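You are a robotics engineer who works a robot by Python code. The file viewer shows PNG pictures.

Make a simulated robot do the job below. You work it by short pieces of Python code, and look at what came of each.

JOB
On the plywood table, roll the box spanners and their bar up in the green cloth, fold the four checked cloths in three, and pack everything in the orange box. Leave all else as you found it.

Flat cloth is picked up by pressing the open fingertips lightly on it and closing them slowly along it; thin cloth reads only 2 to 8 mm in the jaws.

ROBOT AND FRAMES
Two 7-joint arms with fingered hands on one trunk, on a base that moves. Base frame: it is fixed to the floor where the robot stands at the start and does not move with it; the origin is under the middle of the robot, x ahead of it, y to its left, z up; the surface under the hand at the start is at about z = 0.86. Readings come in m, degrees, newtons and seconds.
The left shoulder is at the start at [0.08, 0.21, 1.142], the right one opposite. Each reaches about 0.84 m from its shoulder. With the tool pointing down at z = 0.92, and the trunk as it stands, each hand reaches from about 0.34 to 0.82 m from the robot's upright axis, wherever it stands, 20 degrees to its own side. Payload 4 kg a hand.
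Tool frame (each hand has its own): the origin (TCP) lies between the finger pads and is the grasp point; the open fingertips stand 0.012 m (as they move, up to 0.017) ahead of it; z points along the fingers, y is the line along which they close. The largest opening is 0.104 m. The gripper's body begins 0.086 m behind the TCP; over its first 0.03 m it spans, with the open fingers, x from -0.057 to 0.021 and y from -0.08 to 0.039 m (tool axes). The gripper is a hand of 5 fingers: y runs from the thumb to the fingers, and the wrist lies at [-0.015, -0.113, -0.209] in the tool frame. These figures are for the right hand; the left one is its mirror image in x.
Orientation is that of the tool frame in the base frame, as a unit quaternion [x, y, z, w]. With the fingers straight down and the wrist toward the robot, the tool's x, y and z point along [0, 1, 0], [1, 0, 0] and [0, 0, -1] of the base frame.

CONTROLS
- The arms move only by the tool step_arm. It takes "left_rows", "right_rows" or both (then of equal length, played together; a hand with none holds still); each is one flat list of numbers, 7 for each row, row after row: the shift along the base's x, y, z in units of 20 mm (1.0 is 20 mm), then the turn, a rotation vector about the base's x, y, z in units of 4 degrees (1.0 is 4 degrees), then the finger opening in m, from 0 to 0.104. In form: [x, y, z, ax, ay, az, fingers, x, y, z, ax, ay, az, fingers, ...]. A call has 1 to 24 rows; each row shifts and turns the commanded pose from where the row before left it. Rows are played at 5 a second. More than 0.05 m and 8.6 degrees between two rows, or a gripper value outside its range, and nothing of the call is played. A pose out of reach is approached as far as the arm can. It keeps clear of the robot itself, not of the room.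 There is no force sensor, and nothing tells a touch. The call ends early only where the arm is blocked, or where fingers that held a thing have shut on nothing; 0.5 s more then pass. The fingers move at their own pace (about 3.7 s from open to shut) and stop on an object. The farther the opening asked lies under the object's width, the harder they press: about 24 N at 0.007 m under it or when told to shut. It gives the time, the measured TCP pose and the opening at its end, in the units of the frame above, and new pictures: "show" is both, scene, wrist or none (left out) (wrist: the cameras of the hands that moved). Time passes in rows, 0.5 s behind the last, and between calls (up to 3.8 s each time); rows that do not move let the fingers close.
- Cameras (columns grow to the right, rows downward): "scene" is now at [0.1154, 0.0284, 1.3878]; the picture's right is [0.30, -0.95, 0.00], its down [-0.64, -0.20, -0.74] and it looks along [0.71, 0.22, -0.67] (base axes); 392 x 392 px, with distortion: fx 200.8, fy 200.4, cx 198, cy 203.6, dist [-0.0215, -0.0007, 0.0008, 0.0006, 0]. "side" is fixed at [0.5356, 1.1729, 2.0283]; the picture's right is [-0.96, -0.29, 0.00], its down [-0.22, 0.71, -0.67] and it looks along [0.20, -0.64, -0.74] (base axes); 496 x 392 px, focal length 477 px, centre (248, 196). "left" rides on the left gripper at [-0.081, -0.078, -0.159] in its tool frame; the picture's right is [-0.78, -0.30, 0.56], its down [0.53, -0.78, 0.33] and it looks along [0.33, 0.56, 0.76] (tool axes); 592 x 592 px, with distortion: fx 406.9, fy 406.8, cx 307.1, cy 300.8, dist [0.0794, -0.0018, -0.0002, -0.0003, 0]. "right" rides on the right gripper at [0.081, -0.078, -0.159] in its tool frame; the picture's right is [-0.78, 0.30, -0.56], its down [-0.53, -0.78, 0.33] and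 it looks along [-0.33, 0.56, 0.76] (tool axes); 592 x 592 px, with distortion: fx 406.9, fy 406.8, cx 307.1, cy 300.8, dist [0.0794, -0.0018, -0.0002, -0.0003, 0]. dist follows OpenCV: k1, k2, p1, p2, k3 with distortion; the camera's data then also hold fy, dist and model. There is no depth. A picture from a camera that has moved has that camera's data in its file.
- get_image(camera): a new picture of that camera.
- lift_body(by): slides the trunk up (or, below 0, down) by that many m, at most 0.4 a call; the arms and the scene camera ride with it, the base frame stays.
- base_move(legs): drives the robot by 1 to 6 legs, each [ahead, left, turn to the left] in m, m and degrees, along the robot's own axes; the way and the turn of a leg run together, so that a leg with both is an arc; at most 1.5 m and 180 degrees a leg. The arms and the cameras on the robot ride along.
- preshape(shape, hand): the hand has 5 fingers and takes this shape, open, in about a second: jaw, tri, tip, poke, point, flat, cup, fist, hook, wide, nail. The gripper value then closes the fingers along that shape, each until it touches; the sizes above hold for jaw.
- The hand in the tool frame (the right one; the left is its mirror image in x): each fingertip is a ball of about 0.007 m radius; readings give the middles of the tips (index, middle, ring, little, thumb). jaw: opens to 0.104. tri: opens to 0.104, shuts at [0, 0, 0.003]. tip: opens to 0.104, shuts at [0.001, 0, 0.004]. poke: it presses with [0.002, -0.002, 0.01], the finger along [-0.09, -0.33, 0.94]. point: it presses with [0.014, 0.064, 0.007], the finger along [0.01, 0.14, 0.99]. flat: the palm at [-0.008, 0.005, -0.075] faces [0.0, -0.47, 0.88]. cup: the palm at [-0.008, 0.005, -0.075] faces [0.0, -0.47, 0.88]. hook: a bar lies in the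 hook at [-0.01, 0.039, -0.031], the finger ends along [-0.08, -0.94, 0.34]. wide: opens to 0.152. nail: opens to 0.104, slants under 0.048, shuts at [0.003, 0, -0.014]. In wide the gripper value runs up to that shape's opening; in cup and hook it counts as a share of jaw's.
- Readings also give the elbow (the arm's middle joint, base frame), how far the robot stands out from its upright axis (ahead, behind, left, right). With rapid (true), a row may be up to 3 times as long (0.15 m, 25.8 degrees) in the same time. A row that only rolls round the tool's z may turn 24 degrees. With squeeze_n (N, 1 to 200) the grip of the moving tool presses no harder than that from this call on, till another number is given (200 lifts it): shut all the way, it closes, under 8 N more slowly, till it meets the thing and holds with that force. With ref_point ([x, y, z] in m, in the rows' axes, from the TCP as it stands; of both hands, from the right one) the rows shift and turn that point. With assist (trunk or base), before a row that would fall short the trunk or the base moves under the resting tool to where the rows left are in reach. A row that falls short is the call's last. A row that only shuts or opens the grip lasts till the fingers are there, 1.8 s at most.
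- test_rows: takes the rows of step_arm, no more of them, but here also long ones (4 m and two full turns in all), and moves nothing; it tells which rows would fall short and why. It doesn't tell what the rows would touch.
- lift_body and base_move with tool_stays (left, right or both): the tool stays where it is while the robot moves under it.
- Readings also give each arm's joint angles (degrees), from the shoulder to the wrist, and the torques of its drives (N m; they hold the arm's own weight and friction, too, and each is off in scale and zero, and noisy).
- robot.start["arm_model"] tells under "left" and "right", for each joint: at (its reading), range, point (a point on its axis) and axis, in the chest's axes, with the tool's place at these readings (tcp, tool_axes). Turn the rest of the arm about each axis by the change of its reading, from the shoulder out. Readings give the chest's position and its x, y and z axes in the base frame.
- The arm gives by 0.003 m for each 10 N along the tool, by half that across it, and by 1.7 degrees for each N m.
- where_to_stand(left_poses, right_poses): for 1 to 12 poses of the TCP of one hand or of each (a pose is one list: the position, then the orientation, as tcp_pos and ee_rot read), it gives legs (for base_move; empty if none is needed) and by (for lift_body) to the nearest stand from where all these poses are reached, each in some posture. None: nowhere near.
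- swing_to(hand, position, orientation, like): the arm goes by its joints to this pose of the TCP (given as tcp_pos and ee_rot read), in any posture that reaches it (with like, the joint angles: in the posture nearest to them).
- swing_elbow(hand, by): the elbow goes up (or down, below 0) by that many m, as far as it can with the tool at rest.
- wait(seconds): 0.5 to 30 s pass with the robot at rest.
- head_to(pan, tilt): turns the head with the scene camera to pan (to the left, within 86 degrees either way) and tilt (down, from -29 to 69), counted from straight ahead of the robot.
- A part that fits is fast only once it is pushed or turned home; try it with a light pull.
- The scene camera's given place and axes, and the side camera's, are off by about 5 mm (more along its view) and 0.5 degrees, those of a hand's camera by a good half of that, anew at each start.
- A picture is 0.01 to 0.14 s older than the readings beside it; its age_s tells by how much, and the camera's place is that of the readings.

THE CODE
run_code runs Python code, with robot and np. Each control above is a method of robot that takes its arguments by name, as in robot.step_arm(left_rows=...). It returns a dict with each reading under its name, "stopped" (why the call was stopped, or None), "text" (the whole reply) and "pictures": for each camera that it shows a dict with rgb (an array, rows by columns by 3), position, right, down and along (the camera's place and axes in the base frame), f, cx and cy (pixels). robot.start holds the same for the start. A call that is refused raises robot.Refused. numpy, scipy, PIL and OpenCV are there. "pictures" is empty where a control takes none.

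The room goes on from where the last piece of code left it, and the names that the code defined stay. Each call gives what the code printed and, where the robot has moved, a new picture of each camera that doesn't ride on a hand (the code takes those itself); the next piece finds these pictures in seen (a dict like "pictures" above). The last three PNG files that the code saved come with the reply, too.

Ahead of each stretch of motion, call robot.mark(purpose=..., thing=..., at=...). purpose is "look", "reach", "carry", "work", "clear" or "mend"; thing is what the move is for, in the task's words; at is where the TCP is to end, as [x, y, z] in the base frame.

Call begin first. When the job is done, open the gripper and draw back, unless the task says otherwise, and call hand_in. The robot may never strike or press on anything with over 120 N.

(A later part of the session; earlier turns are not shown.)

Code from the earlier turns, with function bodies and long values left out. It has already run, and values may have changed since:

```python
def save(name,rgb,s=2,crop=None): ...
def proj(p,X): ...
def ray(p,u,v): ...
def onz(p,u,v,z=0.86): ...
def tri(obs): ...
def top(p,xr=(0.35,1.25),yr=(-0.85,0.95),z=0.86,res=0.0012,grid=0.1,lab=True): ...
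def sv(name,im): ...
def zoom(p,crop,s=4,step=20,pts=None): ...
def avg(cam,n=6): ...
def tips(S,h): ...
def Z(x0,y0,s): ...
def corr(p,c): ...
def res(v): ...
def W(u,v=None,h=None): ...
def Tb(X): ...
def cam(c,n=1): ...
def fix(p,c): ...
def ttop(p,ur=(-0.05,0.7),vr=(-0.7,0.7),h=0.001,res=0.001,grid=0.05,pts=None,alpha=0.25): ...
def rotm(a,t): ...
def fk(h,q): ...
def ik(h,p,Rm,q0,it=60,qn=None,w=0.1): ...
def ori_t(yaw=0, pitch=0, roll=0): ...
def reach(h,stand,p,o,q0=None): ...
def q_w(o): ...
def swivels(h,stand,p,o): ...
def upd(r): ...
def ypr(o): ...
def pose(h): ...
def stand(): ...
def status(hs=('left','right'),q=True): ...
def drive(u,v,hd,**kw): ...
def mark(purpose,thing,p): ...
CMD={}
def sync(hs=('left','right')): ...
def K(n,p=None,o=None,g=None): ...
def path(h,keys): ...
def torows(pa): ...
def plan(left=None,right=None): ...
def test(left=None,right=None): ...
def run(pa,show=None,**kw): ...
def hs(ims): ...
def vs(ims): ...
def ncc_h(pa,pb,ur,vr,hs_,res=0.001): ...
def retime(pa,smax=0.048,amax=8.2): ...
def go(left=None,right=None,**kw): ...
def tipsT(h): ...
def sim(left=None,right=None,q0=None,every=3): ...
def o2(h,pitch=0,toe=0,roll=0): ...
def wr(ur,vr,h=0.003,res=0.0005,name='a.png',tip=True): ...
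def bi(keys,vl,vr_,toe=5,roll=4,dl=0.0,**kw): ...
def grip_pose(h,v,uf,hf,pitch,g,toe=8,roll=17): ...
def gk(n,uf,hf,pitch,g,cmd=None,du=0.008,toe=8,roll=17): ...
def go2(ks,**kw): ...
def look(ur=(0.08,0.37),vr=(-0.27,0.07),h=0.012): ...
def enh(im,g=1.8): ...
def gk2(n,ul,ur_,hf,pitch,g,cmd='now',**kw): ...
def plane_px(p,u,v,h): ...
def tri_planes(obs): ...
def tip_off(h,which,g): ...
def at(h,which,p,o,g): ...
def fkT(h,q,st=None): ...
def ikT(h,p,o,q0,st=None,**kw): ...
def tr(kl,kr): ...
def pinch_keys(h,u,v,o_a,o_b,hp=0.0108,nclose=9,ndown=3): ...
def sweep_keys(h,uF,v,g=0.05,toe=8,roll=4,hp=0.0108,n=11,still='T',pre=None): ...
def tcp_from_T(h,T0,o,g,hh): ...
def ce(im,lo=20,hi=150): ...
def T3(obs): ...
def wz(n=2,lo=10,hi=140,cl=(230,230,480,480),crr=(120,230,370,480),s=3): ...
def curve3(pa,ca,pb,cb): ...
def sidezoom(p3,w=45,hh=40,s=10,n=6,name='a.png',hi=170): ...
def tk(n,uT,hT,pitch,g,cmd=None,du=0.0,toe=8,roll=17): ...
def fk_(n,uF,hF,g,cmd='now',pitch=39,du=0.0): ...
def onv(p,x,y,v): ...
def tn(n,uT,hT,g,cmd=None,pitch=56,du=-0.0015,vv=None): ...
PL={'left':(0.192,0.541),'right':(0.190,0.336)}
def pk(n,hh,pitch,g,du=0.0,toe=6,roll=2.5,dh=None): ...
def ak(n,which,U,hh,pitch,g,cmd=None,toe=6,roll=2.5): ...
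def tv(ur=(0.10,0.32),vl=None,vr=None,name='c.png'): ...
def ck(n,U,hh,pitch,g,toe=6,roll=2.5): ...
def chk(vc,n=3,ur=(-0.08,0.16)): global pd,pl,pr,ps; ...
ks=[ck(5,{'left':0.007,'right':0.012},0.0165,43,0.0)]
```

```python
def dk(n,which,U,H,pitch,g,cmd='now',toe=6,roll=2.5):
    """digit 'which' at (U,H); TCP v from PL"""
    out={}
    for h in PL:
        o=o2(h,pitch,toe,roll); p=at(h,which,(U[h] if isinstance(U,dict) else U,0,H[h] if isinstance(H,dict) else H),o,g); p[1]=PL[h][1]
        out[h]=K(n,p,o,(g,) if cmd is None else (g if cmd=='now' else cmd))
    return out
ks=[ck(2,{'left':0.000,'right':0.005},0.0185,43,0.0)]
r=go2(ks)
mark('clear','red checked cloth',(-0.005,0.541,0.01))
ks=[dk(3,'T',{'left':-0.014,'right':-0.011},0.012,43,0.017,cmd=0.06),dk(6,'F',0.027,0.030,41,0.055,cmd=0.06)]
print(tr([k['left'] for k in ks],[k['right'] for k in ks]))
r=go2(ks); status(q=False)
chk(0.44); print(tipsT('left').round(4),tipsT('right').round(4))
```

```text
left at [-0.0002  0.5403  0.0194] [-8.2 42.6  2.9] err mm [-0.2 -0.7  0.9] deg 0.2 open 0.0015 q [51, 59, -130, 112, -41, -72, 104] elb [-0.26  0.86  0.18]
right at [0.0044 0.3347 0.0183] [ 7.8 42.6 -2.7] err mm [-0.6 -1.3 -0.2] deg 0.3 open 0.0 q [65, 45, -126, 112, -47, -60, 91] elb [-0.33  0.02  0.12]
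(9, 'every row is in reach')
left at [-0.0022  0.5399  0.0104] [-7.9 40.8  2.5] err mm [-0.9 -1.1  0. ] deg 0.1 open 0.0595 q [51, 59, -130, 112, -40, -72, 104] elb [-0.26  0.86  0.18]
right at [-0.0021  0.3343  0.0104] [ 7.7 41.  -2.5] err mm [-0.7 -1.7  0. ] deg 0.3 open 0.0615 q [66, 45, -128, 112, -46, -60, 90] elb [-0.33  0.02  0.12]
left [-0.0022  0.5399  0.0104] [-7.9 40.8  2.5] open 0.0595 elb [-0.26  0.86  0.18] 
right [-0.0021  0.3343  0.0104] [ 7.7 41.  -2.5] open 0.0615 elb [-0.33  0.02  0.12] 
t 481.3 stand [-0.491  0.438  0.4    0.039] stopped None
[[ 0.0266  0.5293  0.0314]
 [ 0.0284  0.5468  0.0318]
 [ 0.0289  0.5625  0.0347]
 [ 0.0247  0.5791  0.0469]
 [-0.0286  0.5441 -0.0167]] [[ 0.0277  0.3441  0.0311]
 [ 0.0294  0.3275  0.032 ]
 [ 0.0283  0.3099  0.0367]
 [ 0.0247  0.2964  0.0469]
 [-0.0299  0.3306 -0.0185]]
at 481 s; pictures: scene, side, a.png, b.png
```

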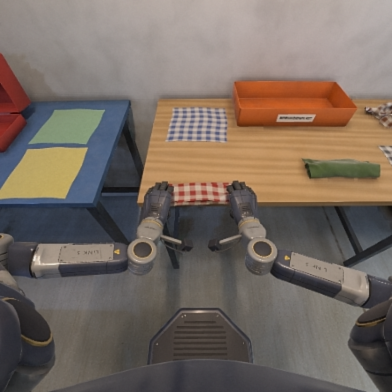

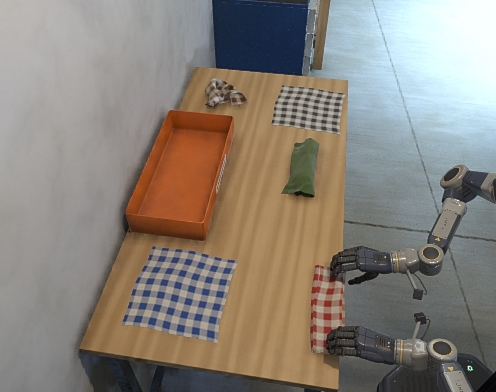

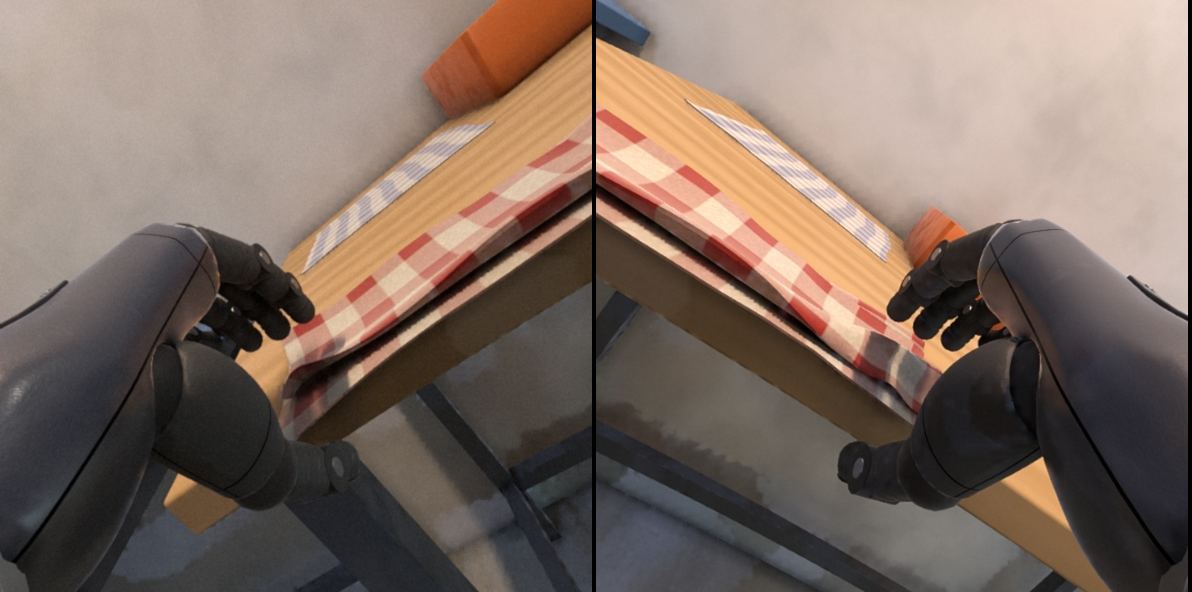

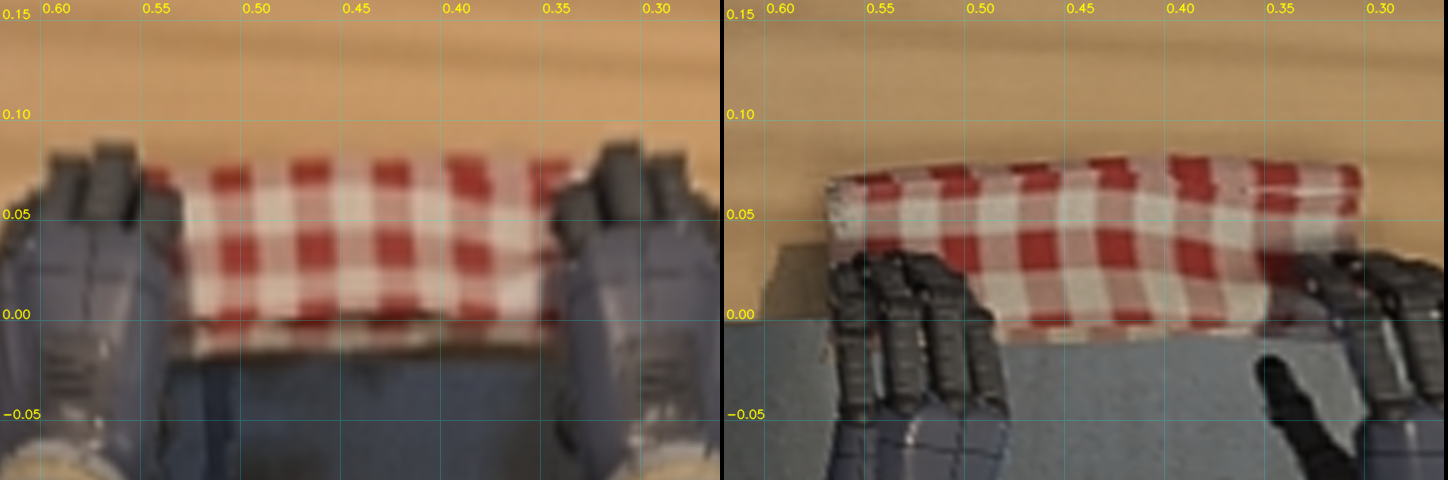

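```python
PL={'left':(0.23,0.563),'right':(0.23,0.360)}
mark('reach','blue checked cloth: far third line',(0.47,0.545,0.07))
k0={h:K(3,CMD[h][:3]+[-0.003,0,0.06],CMD[h][3:6]*[1,0.85,1],0.05) for h in PL}
ks=[k0,ck(8,0.225,0.075,2,0.028)]
print(tr([k['left'] for k in ks],[k['right'] for k in ks]))
r=go2(ks,squeeze_n=10)
r=drive(-0.25,0.42,0); sync(); CMD['left'][6]=0.028; CMD['right'][6]=0.028; status()
PL={'left':(0.48,0.545),'right':(0.48,0.342)}
pl,pr=wz(n=1,lo=10,hi=220); tv((0.38,0.60))
```

```text
(11, 'every row is in reach')
left at [0.225  0.5617 0.0752] [-5.9  1.8 -2.4] err mm [ 0.  -1.3  0.2] deg 0.2 open 0.0262 q [20, 88, -94, 53, 72, -50, 34] elb [-0.14  0.77  0.31]
right at [0.2244 0.3594 0.0752] [6.2 2.1 2.4] err mm [-0.6 -0.6  0.2] deg 0.2 open 0.029 q [15, 78, -74, 52, 52, -60, 34] elb [-0.13  0.14  0.25]
left [0.4676 0.5356 0.0749] [-6.5  1.9 -2.3] open 0.0262 elb [0.11 0.75 0.31] ('q', [20.6, 87.6, -94.0, 53.0, 71.3, -50.1, 34.8], 'tq', [0.43, 17.03, 4.44, 0.9, -0.4, 0.8, -0.01])
right [0.465  0.3331 0.0748] [5.6 2.1 2.4] open 0.029 elb [0.11 0.11 0.25] ('q', [14.6, 77.9, -73.7, 51.7, 51.9, -59.7, 33.6], 'tq', [0.12, 16.07, 4.62, 3.19, -0.64, 0.77, -0.04])
t 486.7 stand [-0.245  0.417 -0.1    0.035] stopped None
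at 487 s; pictures: scene, side, a.png, b.png, c.png
```

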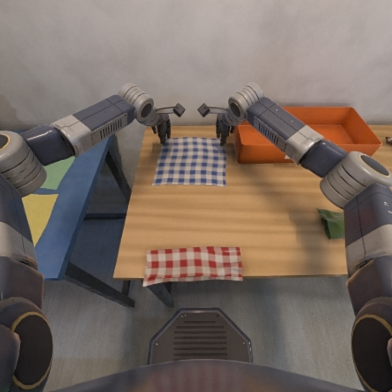

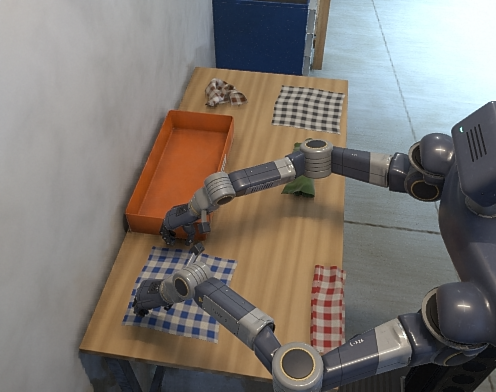

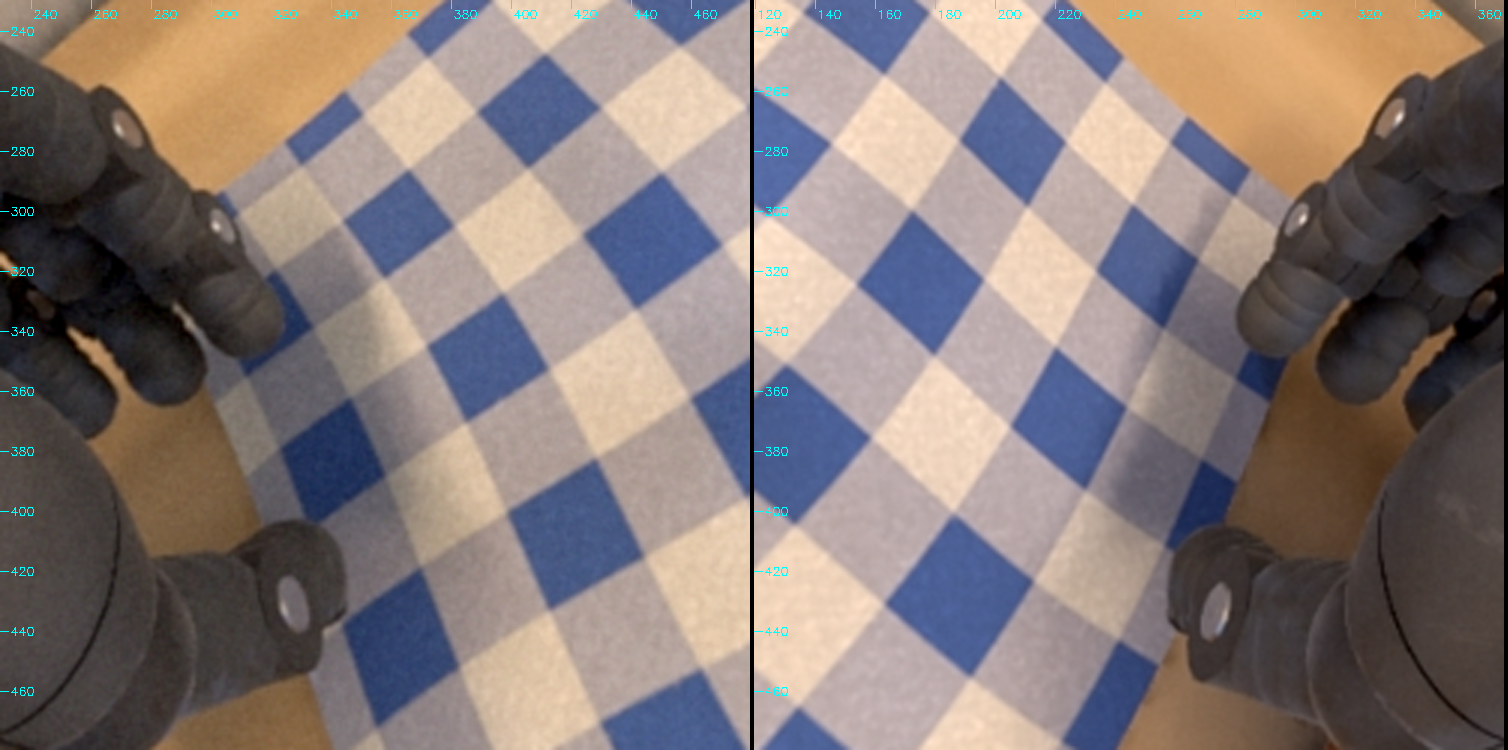

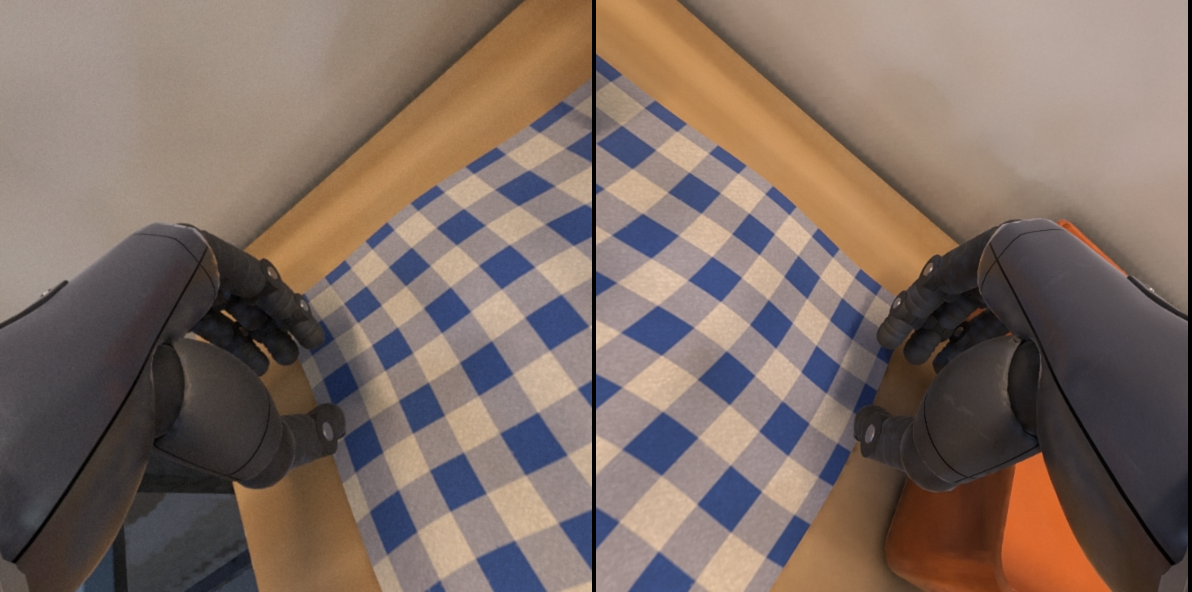

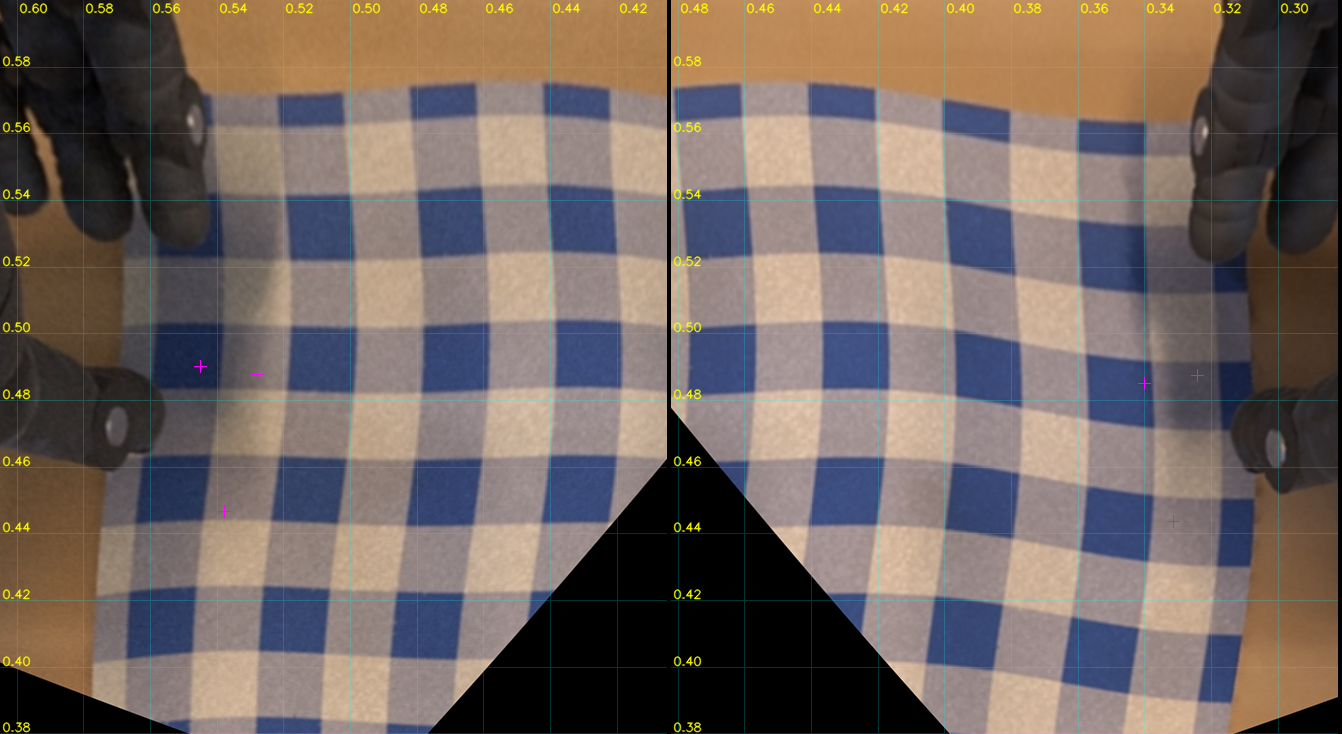

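```python
PL={'left':(0.486,0.546),'right':(0.4745,0.342)}
UF={'left':0.5075,'right':0.496}
mark('reach','blue checked cloth: far third line',(0.486,0.546,0.013))
ks=[ak(4,'F',UF,0.024,1.5,0.028,cmd='now'),ak(3,'F',UF,0.0130,1.5,0.028,cmd='now')]
print(tr([k['left'] for k in ks],[k['right'] for k in ks]))
r=go2(ks,squeeze_n=4); status(q=False)
pl,pr=wz(n=1,lo=10,hi=220,cl=(200,230,450,500),crr=(142,230,392,500)); tv((0.38,0.60))
print(tipsT('left').round(4),tipsT('right').round(4))
```

```text
(7, 'every row is in reach')
left at [0.487  0.5459 0.0142] [-6.1  1.7 -2.2] err mm [ 0.4 -0.1  1.2] deg 0.3 open 0.027 q [16, 80, -94, 41, 70, -43, 28] elb [0.11 0.73 0.27]
right at [0.4755 0.3424 0.014 ] [6.1 1.4 2.4] err mm [0.4 0.4 1. ] deg 0.1 open 0.0293 q [10, 72, -74, 42, 50, -51, 31] elb [0.11 0.14 0.23]
left [0.487  0.5459 0.0142] [-6.1  1.7 -2.2] open 0.027 elb [0.11 0.73 0.27] 
right [0.4755 0.3424 0.014 ] [6.1 1.4 2.4] open 0.0293 elb [0.11 0.14 0.23] 
t 488.6 stand [-0.245  0.417 -0.1    0.043] stopped None
[[0.507  0.5382 0.0108]
 [0.5092 0.5553 0.0107]
 [0.5118 0.5706 0.0133]
 [0.5153 0.5874 0.0253]
 [0.4658 0.5479 0.0104]] [[0.4953 0.3496 0.0119]
 [0.4977 0.3337 0.0106]
 [0.4997 0.3164 0.0125]
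 [0.5036 0.3026 0.0247]
 [0.4539 0.3404 0.011 ]]
at 489 s; pictures: scene, side, a.png, b.png, c.png
```

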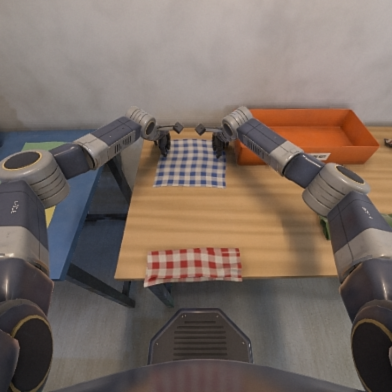

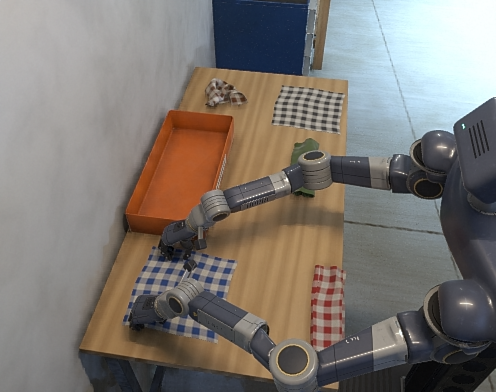

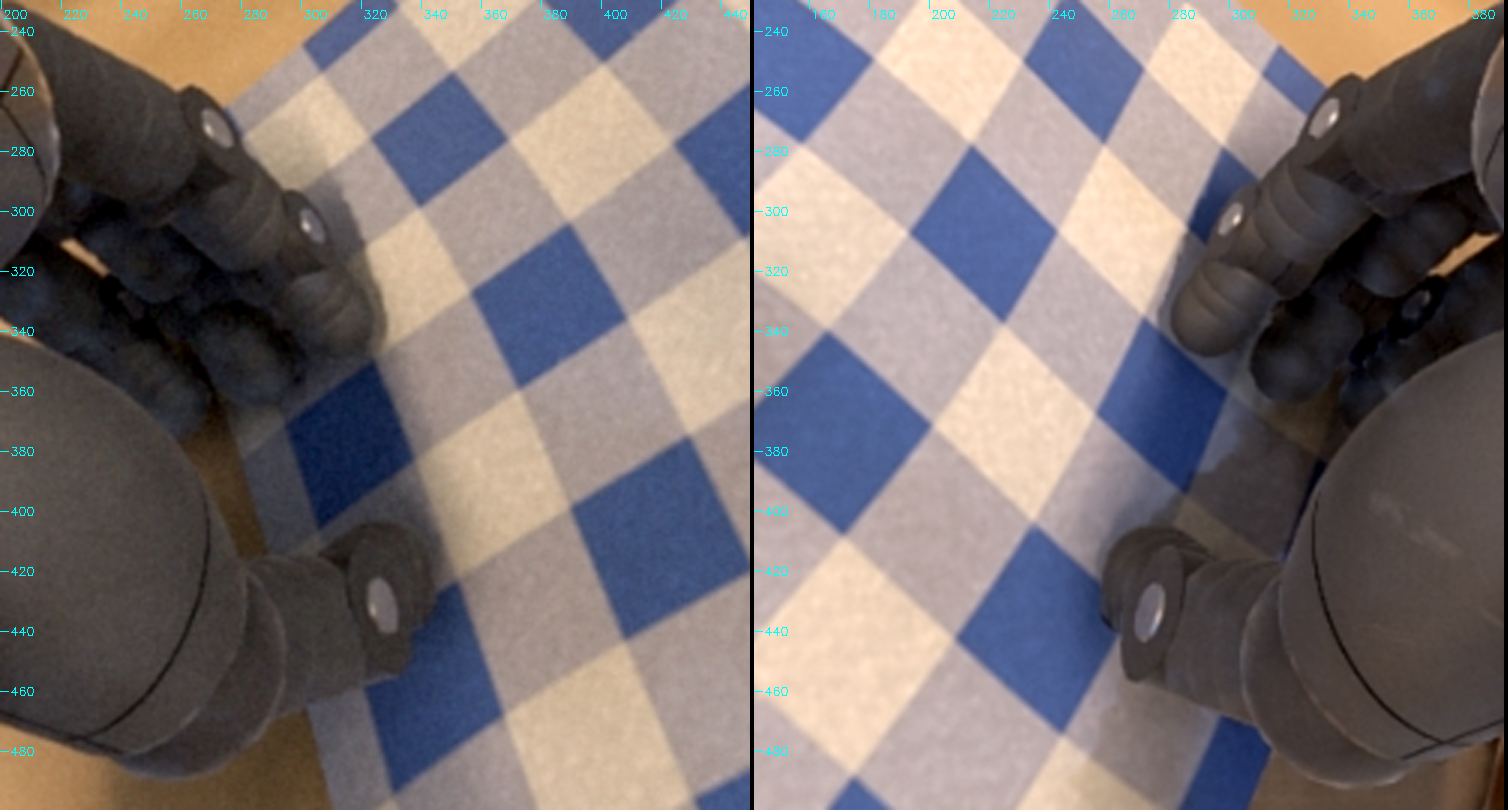

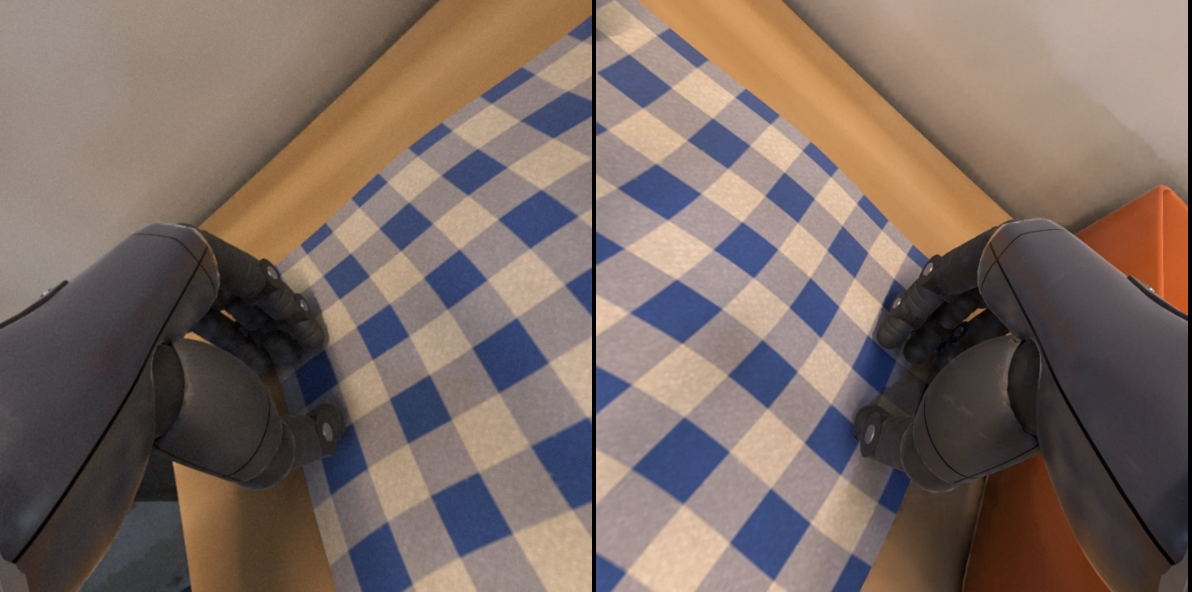

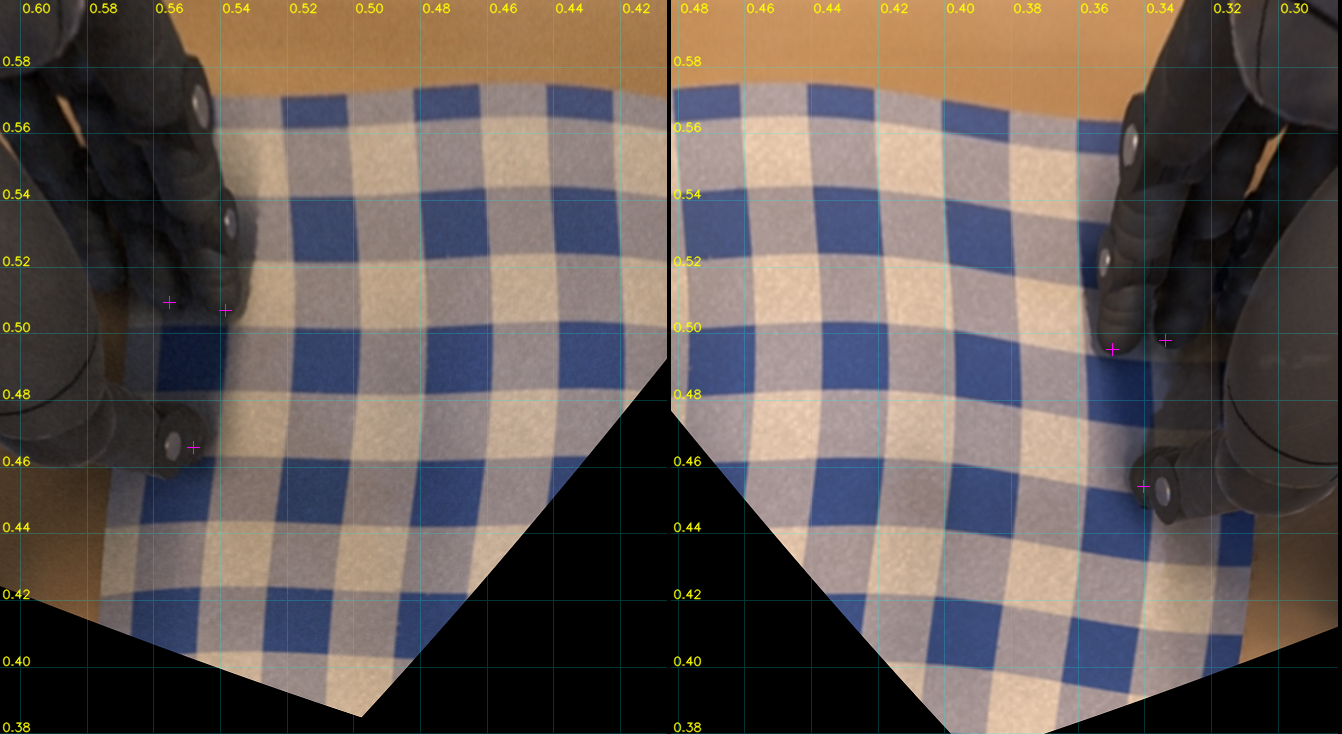

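```python
mark('reach','blue checked cloth: pinch the far third line',(0.486,0.546,0.013))
U={h:CMD[h][0] for h in PL}
ks=[ck(11,U,0.0129,2,0.0)]
r=go2(ks,squeeze_n=4); status(q=False)
pl,pr=wz(n=1,lo=10,hi=220,cl=(200,230,450,500),crr=(142,230,392,500)); tv((0.38,0.60))
print(tipsT('left').round(4),tipsT('right').round(4))
```

```text
left at [0.4869 0.5452 0.0149] [-6.1  2.2 -2.4] err mm [ 0.4 -0.8  2. ] deg 0.2 open 0.0 q [17, 79, -94, 42, 70, -43, 29] elb [0.11 0.73 0.27]
right at [0.4752 0.3426 0.0155] [6.3 2.2 2.4] err mm [0.1 0.6 2.6] deg 0.4 open 0.0 q [10, 72, -74, 43, 49, -51, 31] elb [0.1  0.14 0.23]
left [0.4869 0.5452 0.0149] [-6.1  2.2 -2.4] open 0.0 elb [0.11 0.73 0.27] 
right [0.4752 0.3426 0.0155] [6.3 2.2 2.4] open 0.0 elb [0.1  0.14 0.23] 
t 492.7 stand [-0.245  0.417 -0.1    0.043] stopped None
[[0.4895 0.5381 0.0111]
 [0.4918 0.5558 0.0099]
 [0.4901 0.5724 0.0136]
 [0.4926 0.5884 0.0253]
 [0.4783 0.5457 0.0106]] [[0.4809 0.3495 0.0107]
 [0.4791 0.3321 0.0095]
 [0.4778 0.3143 0.0145]
 [0.4812 0.2993 0.0258]
 [0.4665 0.3415 0.0111]]
at 493 s; pictures: scene, side, a.png, b.png, c.png
```

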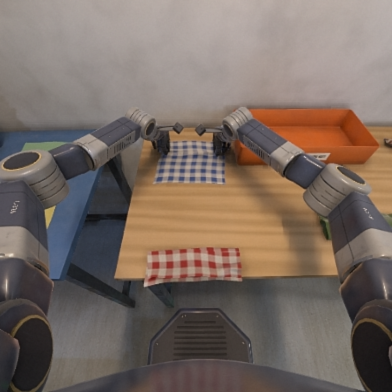

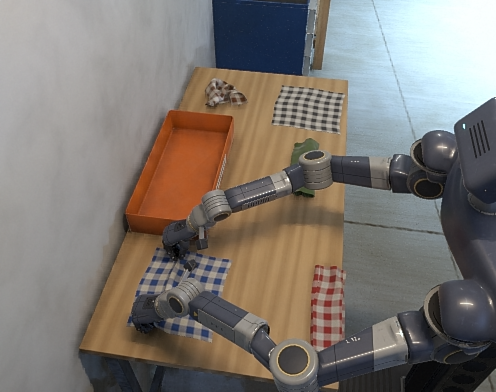

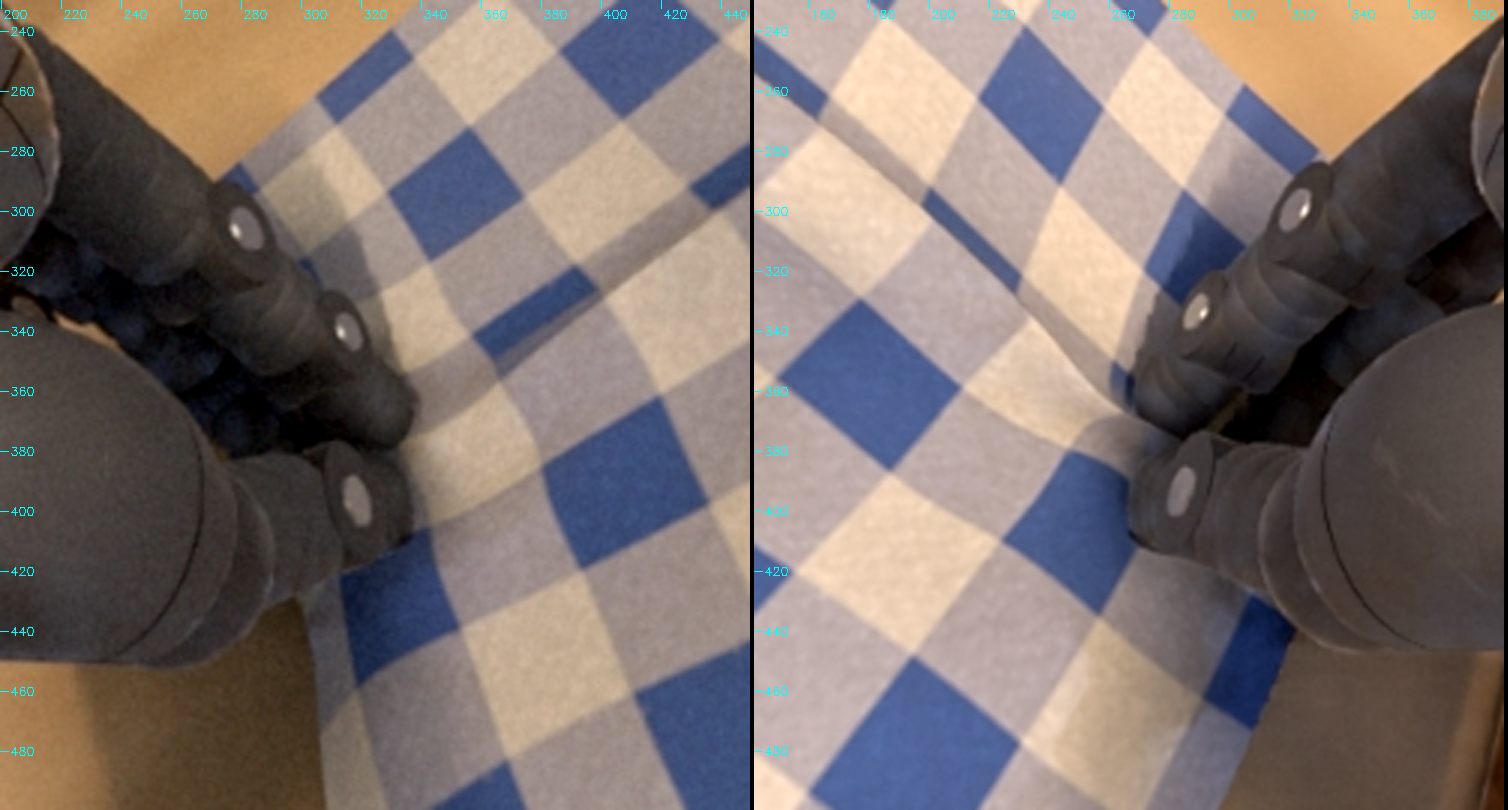

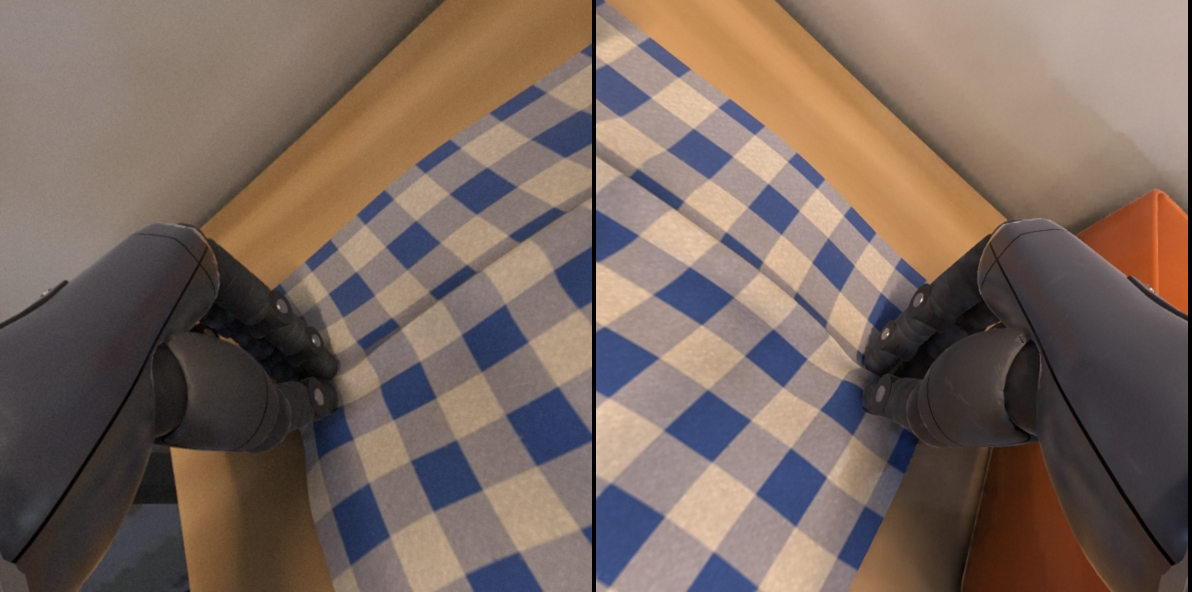

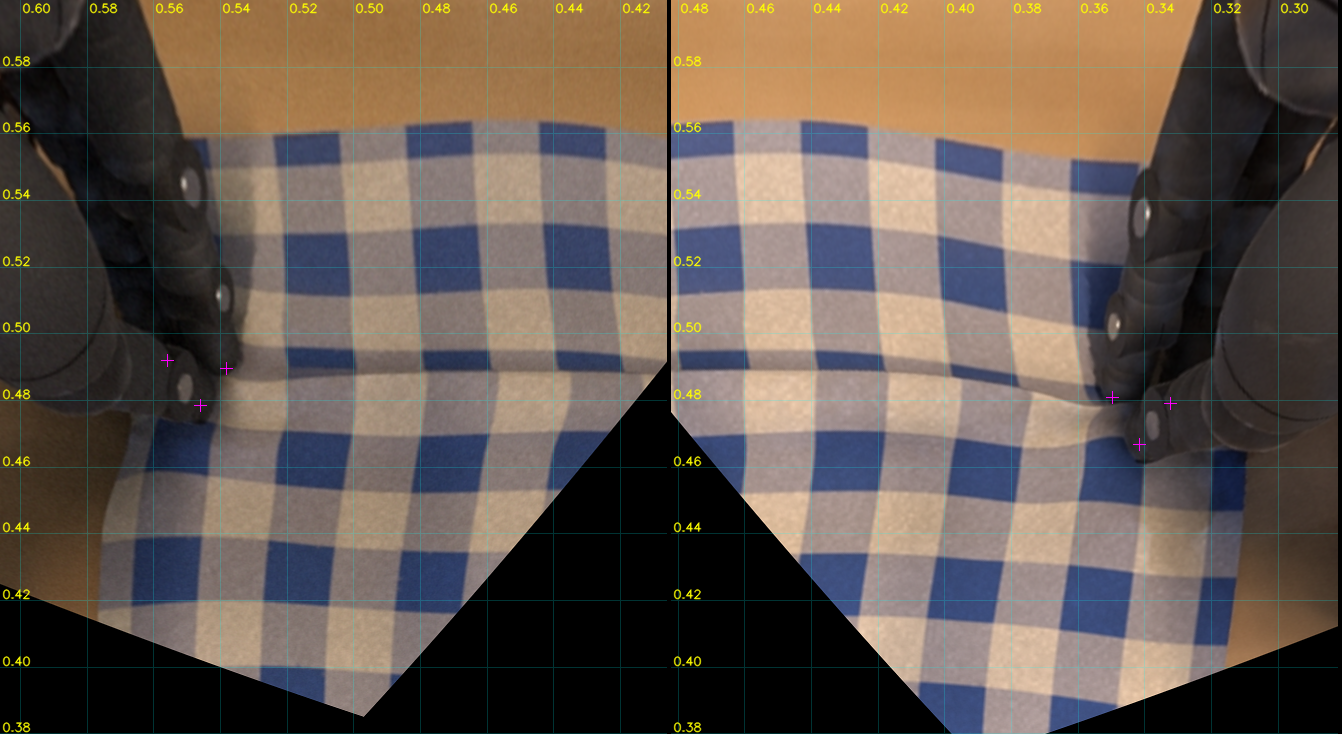

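```python
mark('work','blue checked cloth: lift the fold line',(0.478,0.546,0.04))
ks=[ck(3,U,0.0132,2,0.0),ck(4,{'left':0.480,'right':0.471},0.040,3,0.0)]
r=go2(ks,squeeze_n=14); status(q=False)
pl,pr=wz(n=1,lo=10,hi=220,cl=(200,230,450,500),crr=(142,230,392,500))
```

```text
left at [0.48   0.5458 0.0404] [-6.2  3.1 -2.2] err mm [ 0.  -0.2  0.4] deg 0.2 open 0.0 q [20, 83, -96, 48, 69, -44, 33] elb [0.11 0.75 0.29]
right at [0.4712 0.3418 0.0403] [5.8 2.7 2.3] err mm [ 0.2 -0.2  0.3] deg 0.4 open 0.0 q [12, 74, -75, 48, 50, -54, 34] elb [0.1  0.13 0.24]
left [0.48   0.5458 0.0404] [-6.2  3.1 -2.2] open 0.0 elb [0.11 0.75 0.29] 
right [0.4712 0.3418 0.0403] [5.8 2.7 2.3] open 0.0 elb [0.1  0.13 0.24] 
t 494.3 stand [-0.245  0.417 -0.1    0.042] stopped None
at 494 s; pictures: scene, side, a.png, b.png
```

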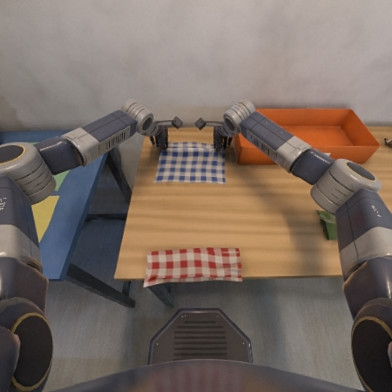

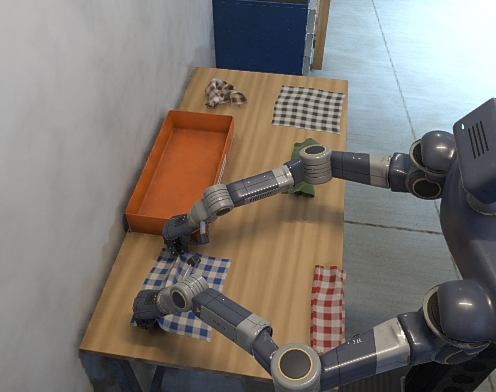

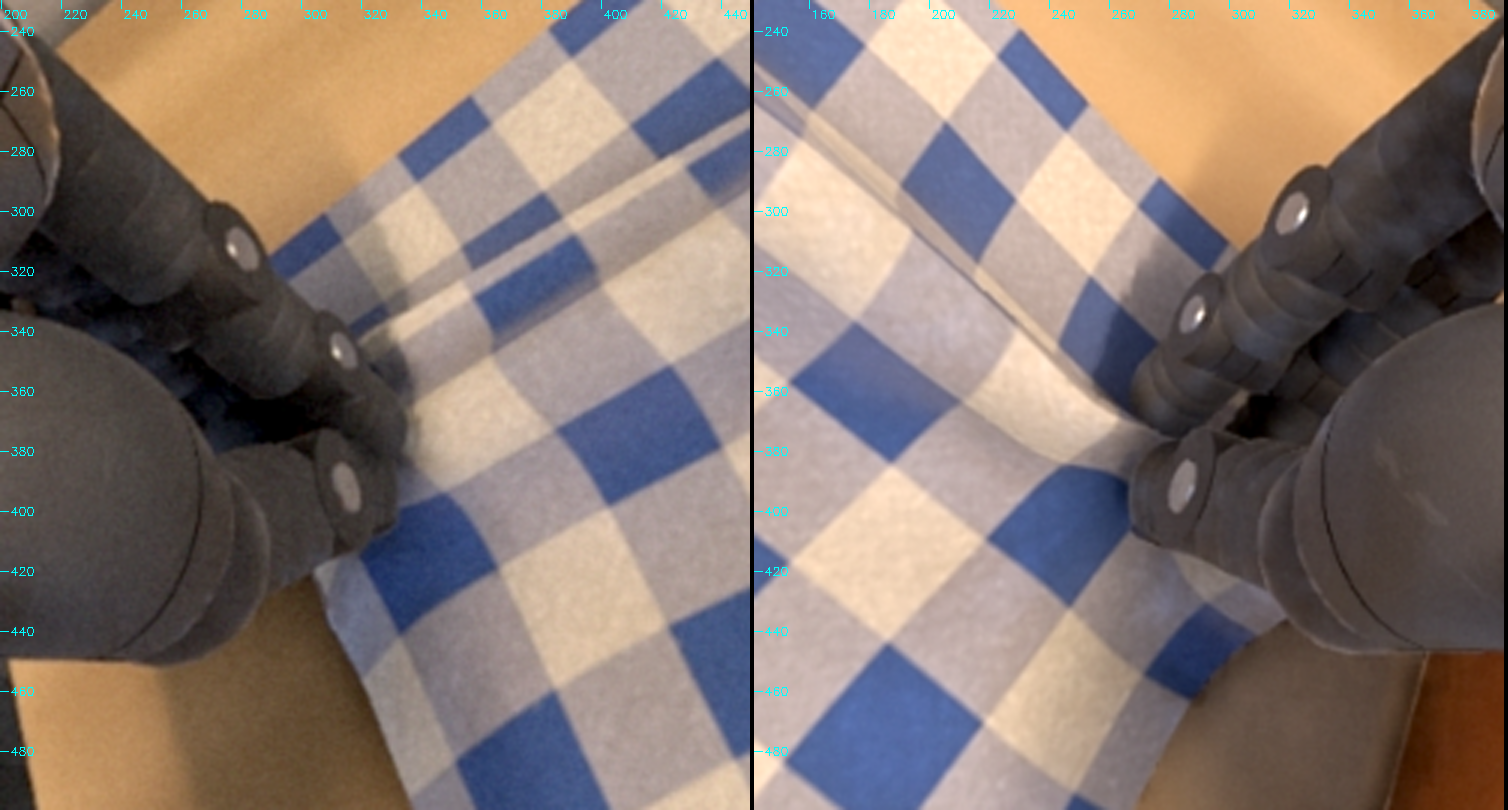

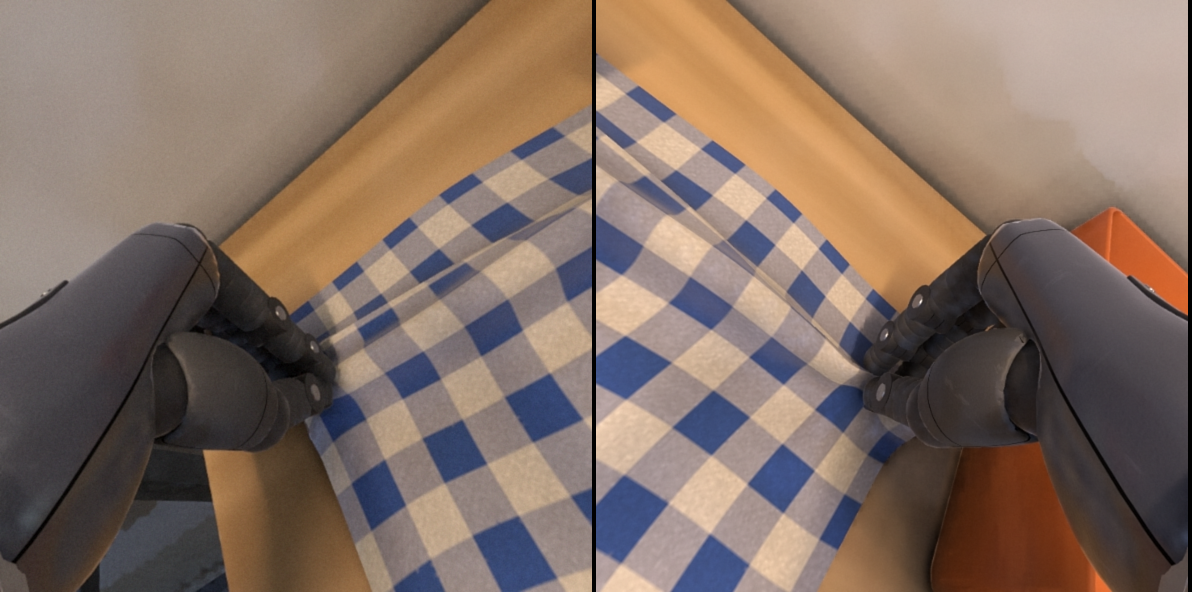

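```python
mark('work','blue checked cloth: fold in three',(0.47,0.546,0.095))
ks=[ck(5,{'left':0.470,'right':0.463},0.098,12,0.0)]
print(tr([k['left'] for k in ks],[k['right'] for k in ks]))
r=go2(ks); status(q=False)
chk(0.44,ur=(0.28,0.56))
```

```text
(5, 'every row is in reach')
left at [0.4705 0.5456 0.0979] [-6.2 12.  -1.5] err mm [ 0.5 -0.4 -0.1] deg 0.3 open 0.0 q [27, 87, -96, 64, 57, -43, 48] elb [0.09 0.78 0.32]
right at [0.4627 0.3417 0.0979] [ 6.  11.8  1.3] err mm [-0.3 -0.3 -0.1] deg 0.2 open 0.0 q [19, 75, -76, 63, 39, -56, 44] elb [0.1  0.1  0.25]
left [0.4705 0.5456 0.0979] [-6.2 12.  -1.5] open 0.0 elb [0.09 0.78 0.32] 
right [0.4627 0.3417 0.0979] [ 6.  11.8  1.3] open 0.0 elb [0.1  0.1  0.25] 
t 495.8 stand [-0.245  0.417 -0.1    0.046] stopped None
at 496 s; pictures: scene, side, a.png, b.png
```

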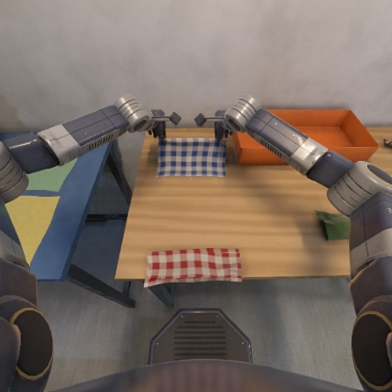

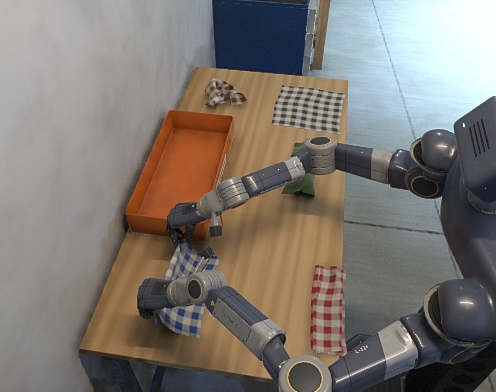

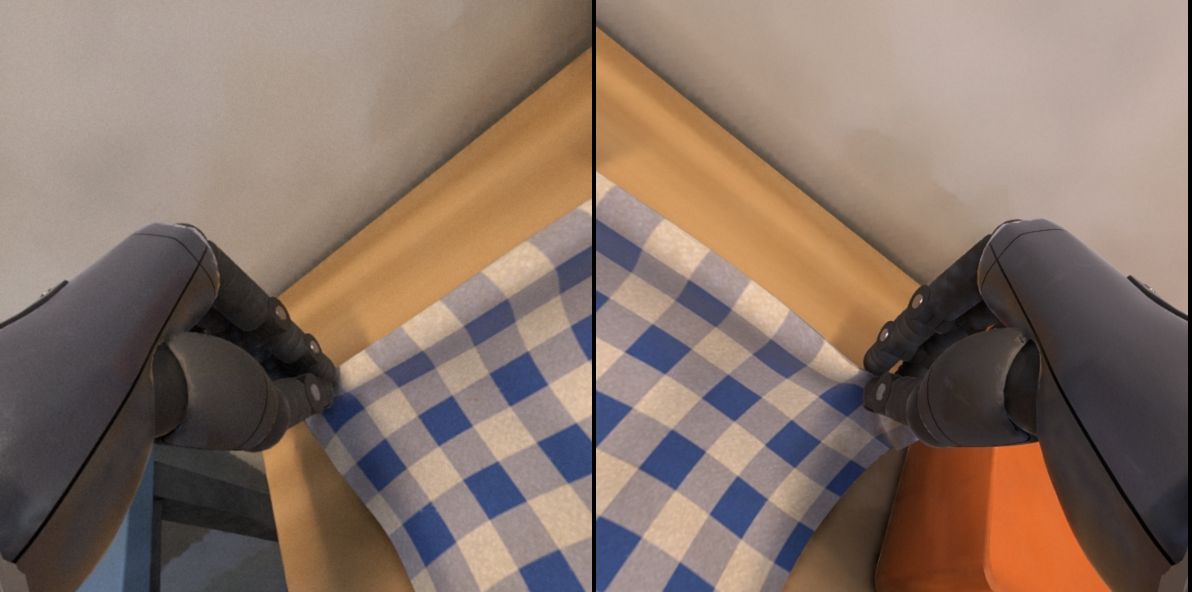

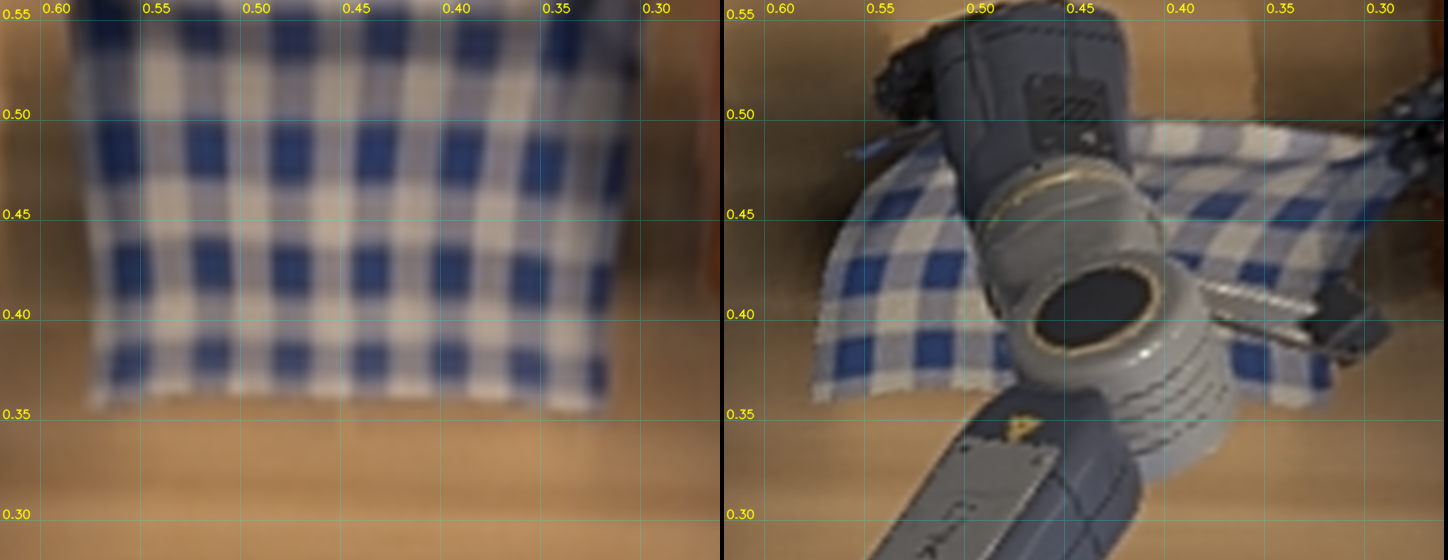

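```python
mark('work','blue checked cloth: fold in three',(0.367,0.546,0.018))
ks=[ck(3,{'left':0.440,'right':0.436},0.088,20,0.0),ck(3,{'left':0.402,'right':0.398},0.056,31,0.0),ck(4,{'left':0.368,'right':0.365},0.0185,40,0.0)]
print(tr([k['left'] for k in ks],[k['right'] for k in ks]))
r=go2(ks); status(q=False)
chk(0.44,ur=(0.28,0.52))
```

```text
(10, 'every row is in reach')
left at [0.3677 0.5459 0.0184] [-7.9 39.5  2.4] err mm [-0.3 -0.1 -0.1] deg 0.3 open 0.0 q [49, 55, -106, 93, -29, -46, 92] elb [-0.02  0.83  0.16]
right at [0.3644 0.342  0.0193] [ 7.4 39.9 -2.2] err mm [-0.6  0.   0.8] deg 0.3 open 0.0 q [40, 43, -94, 90, -32, -48, 80] elb [-0.03  0.06  0.11]
left [0.3677 0.5459 0.0184] [-7.9 39.5  2.4] open 0.0 elb [-0.02  0.83  0.16] 
right [0.3644 0.342  0.0193] [ 7.4 39.9 -2.2] open 0.0 elb [-0.03  0.06  0.11] 
t 498.8 stand [-0.245  0.417 -0.1    0.043] stopped None
at 499 s; pictures: scene, side, a.png, b.png
```

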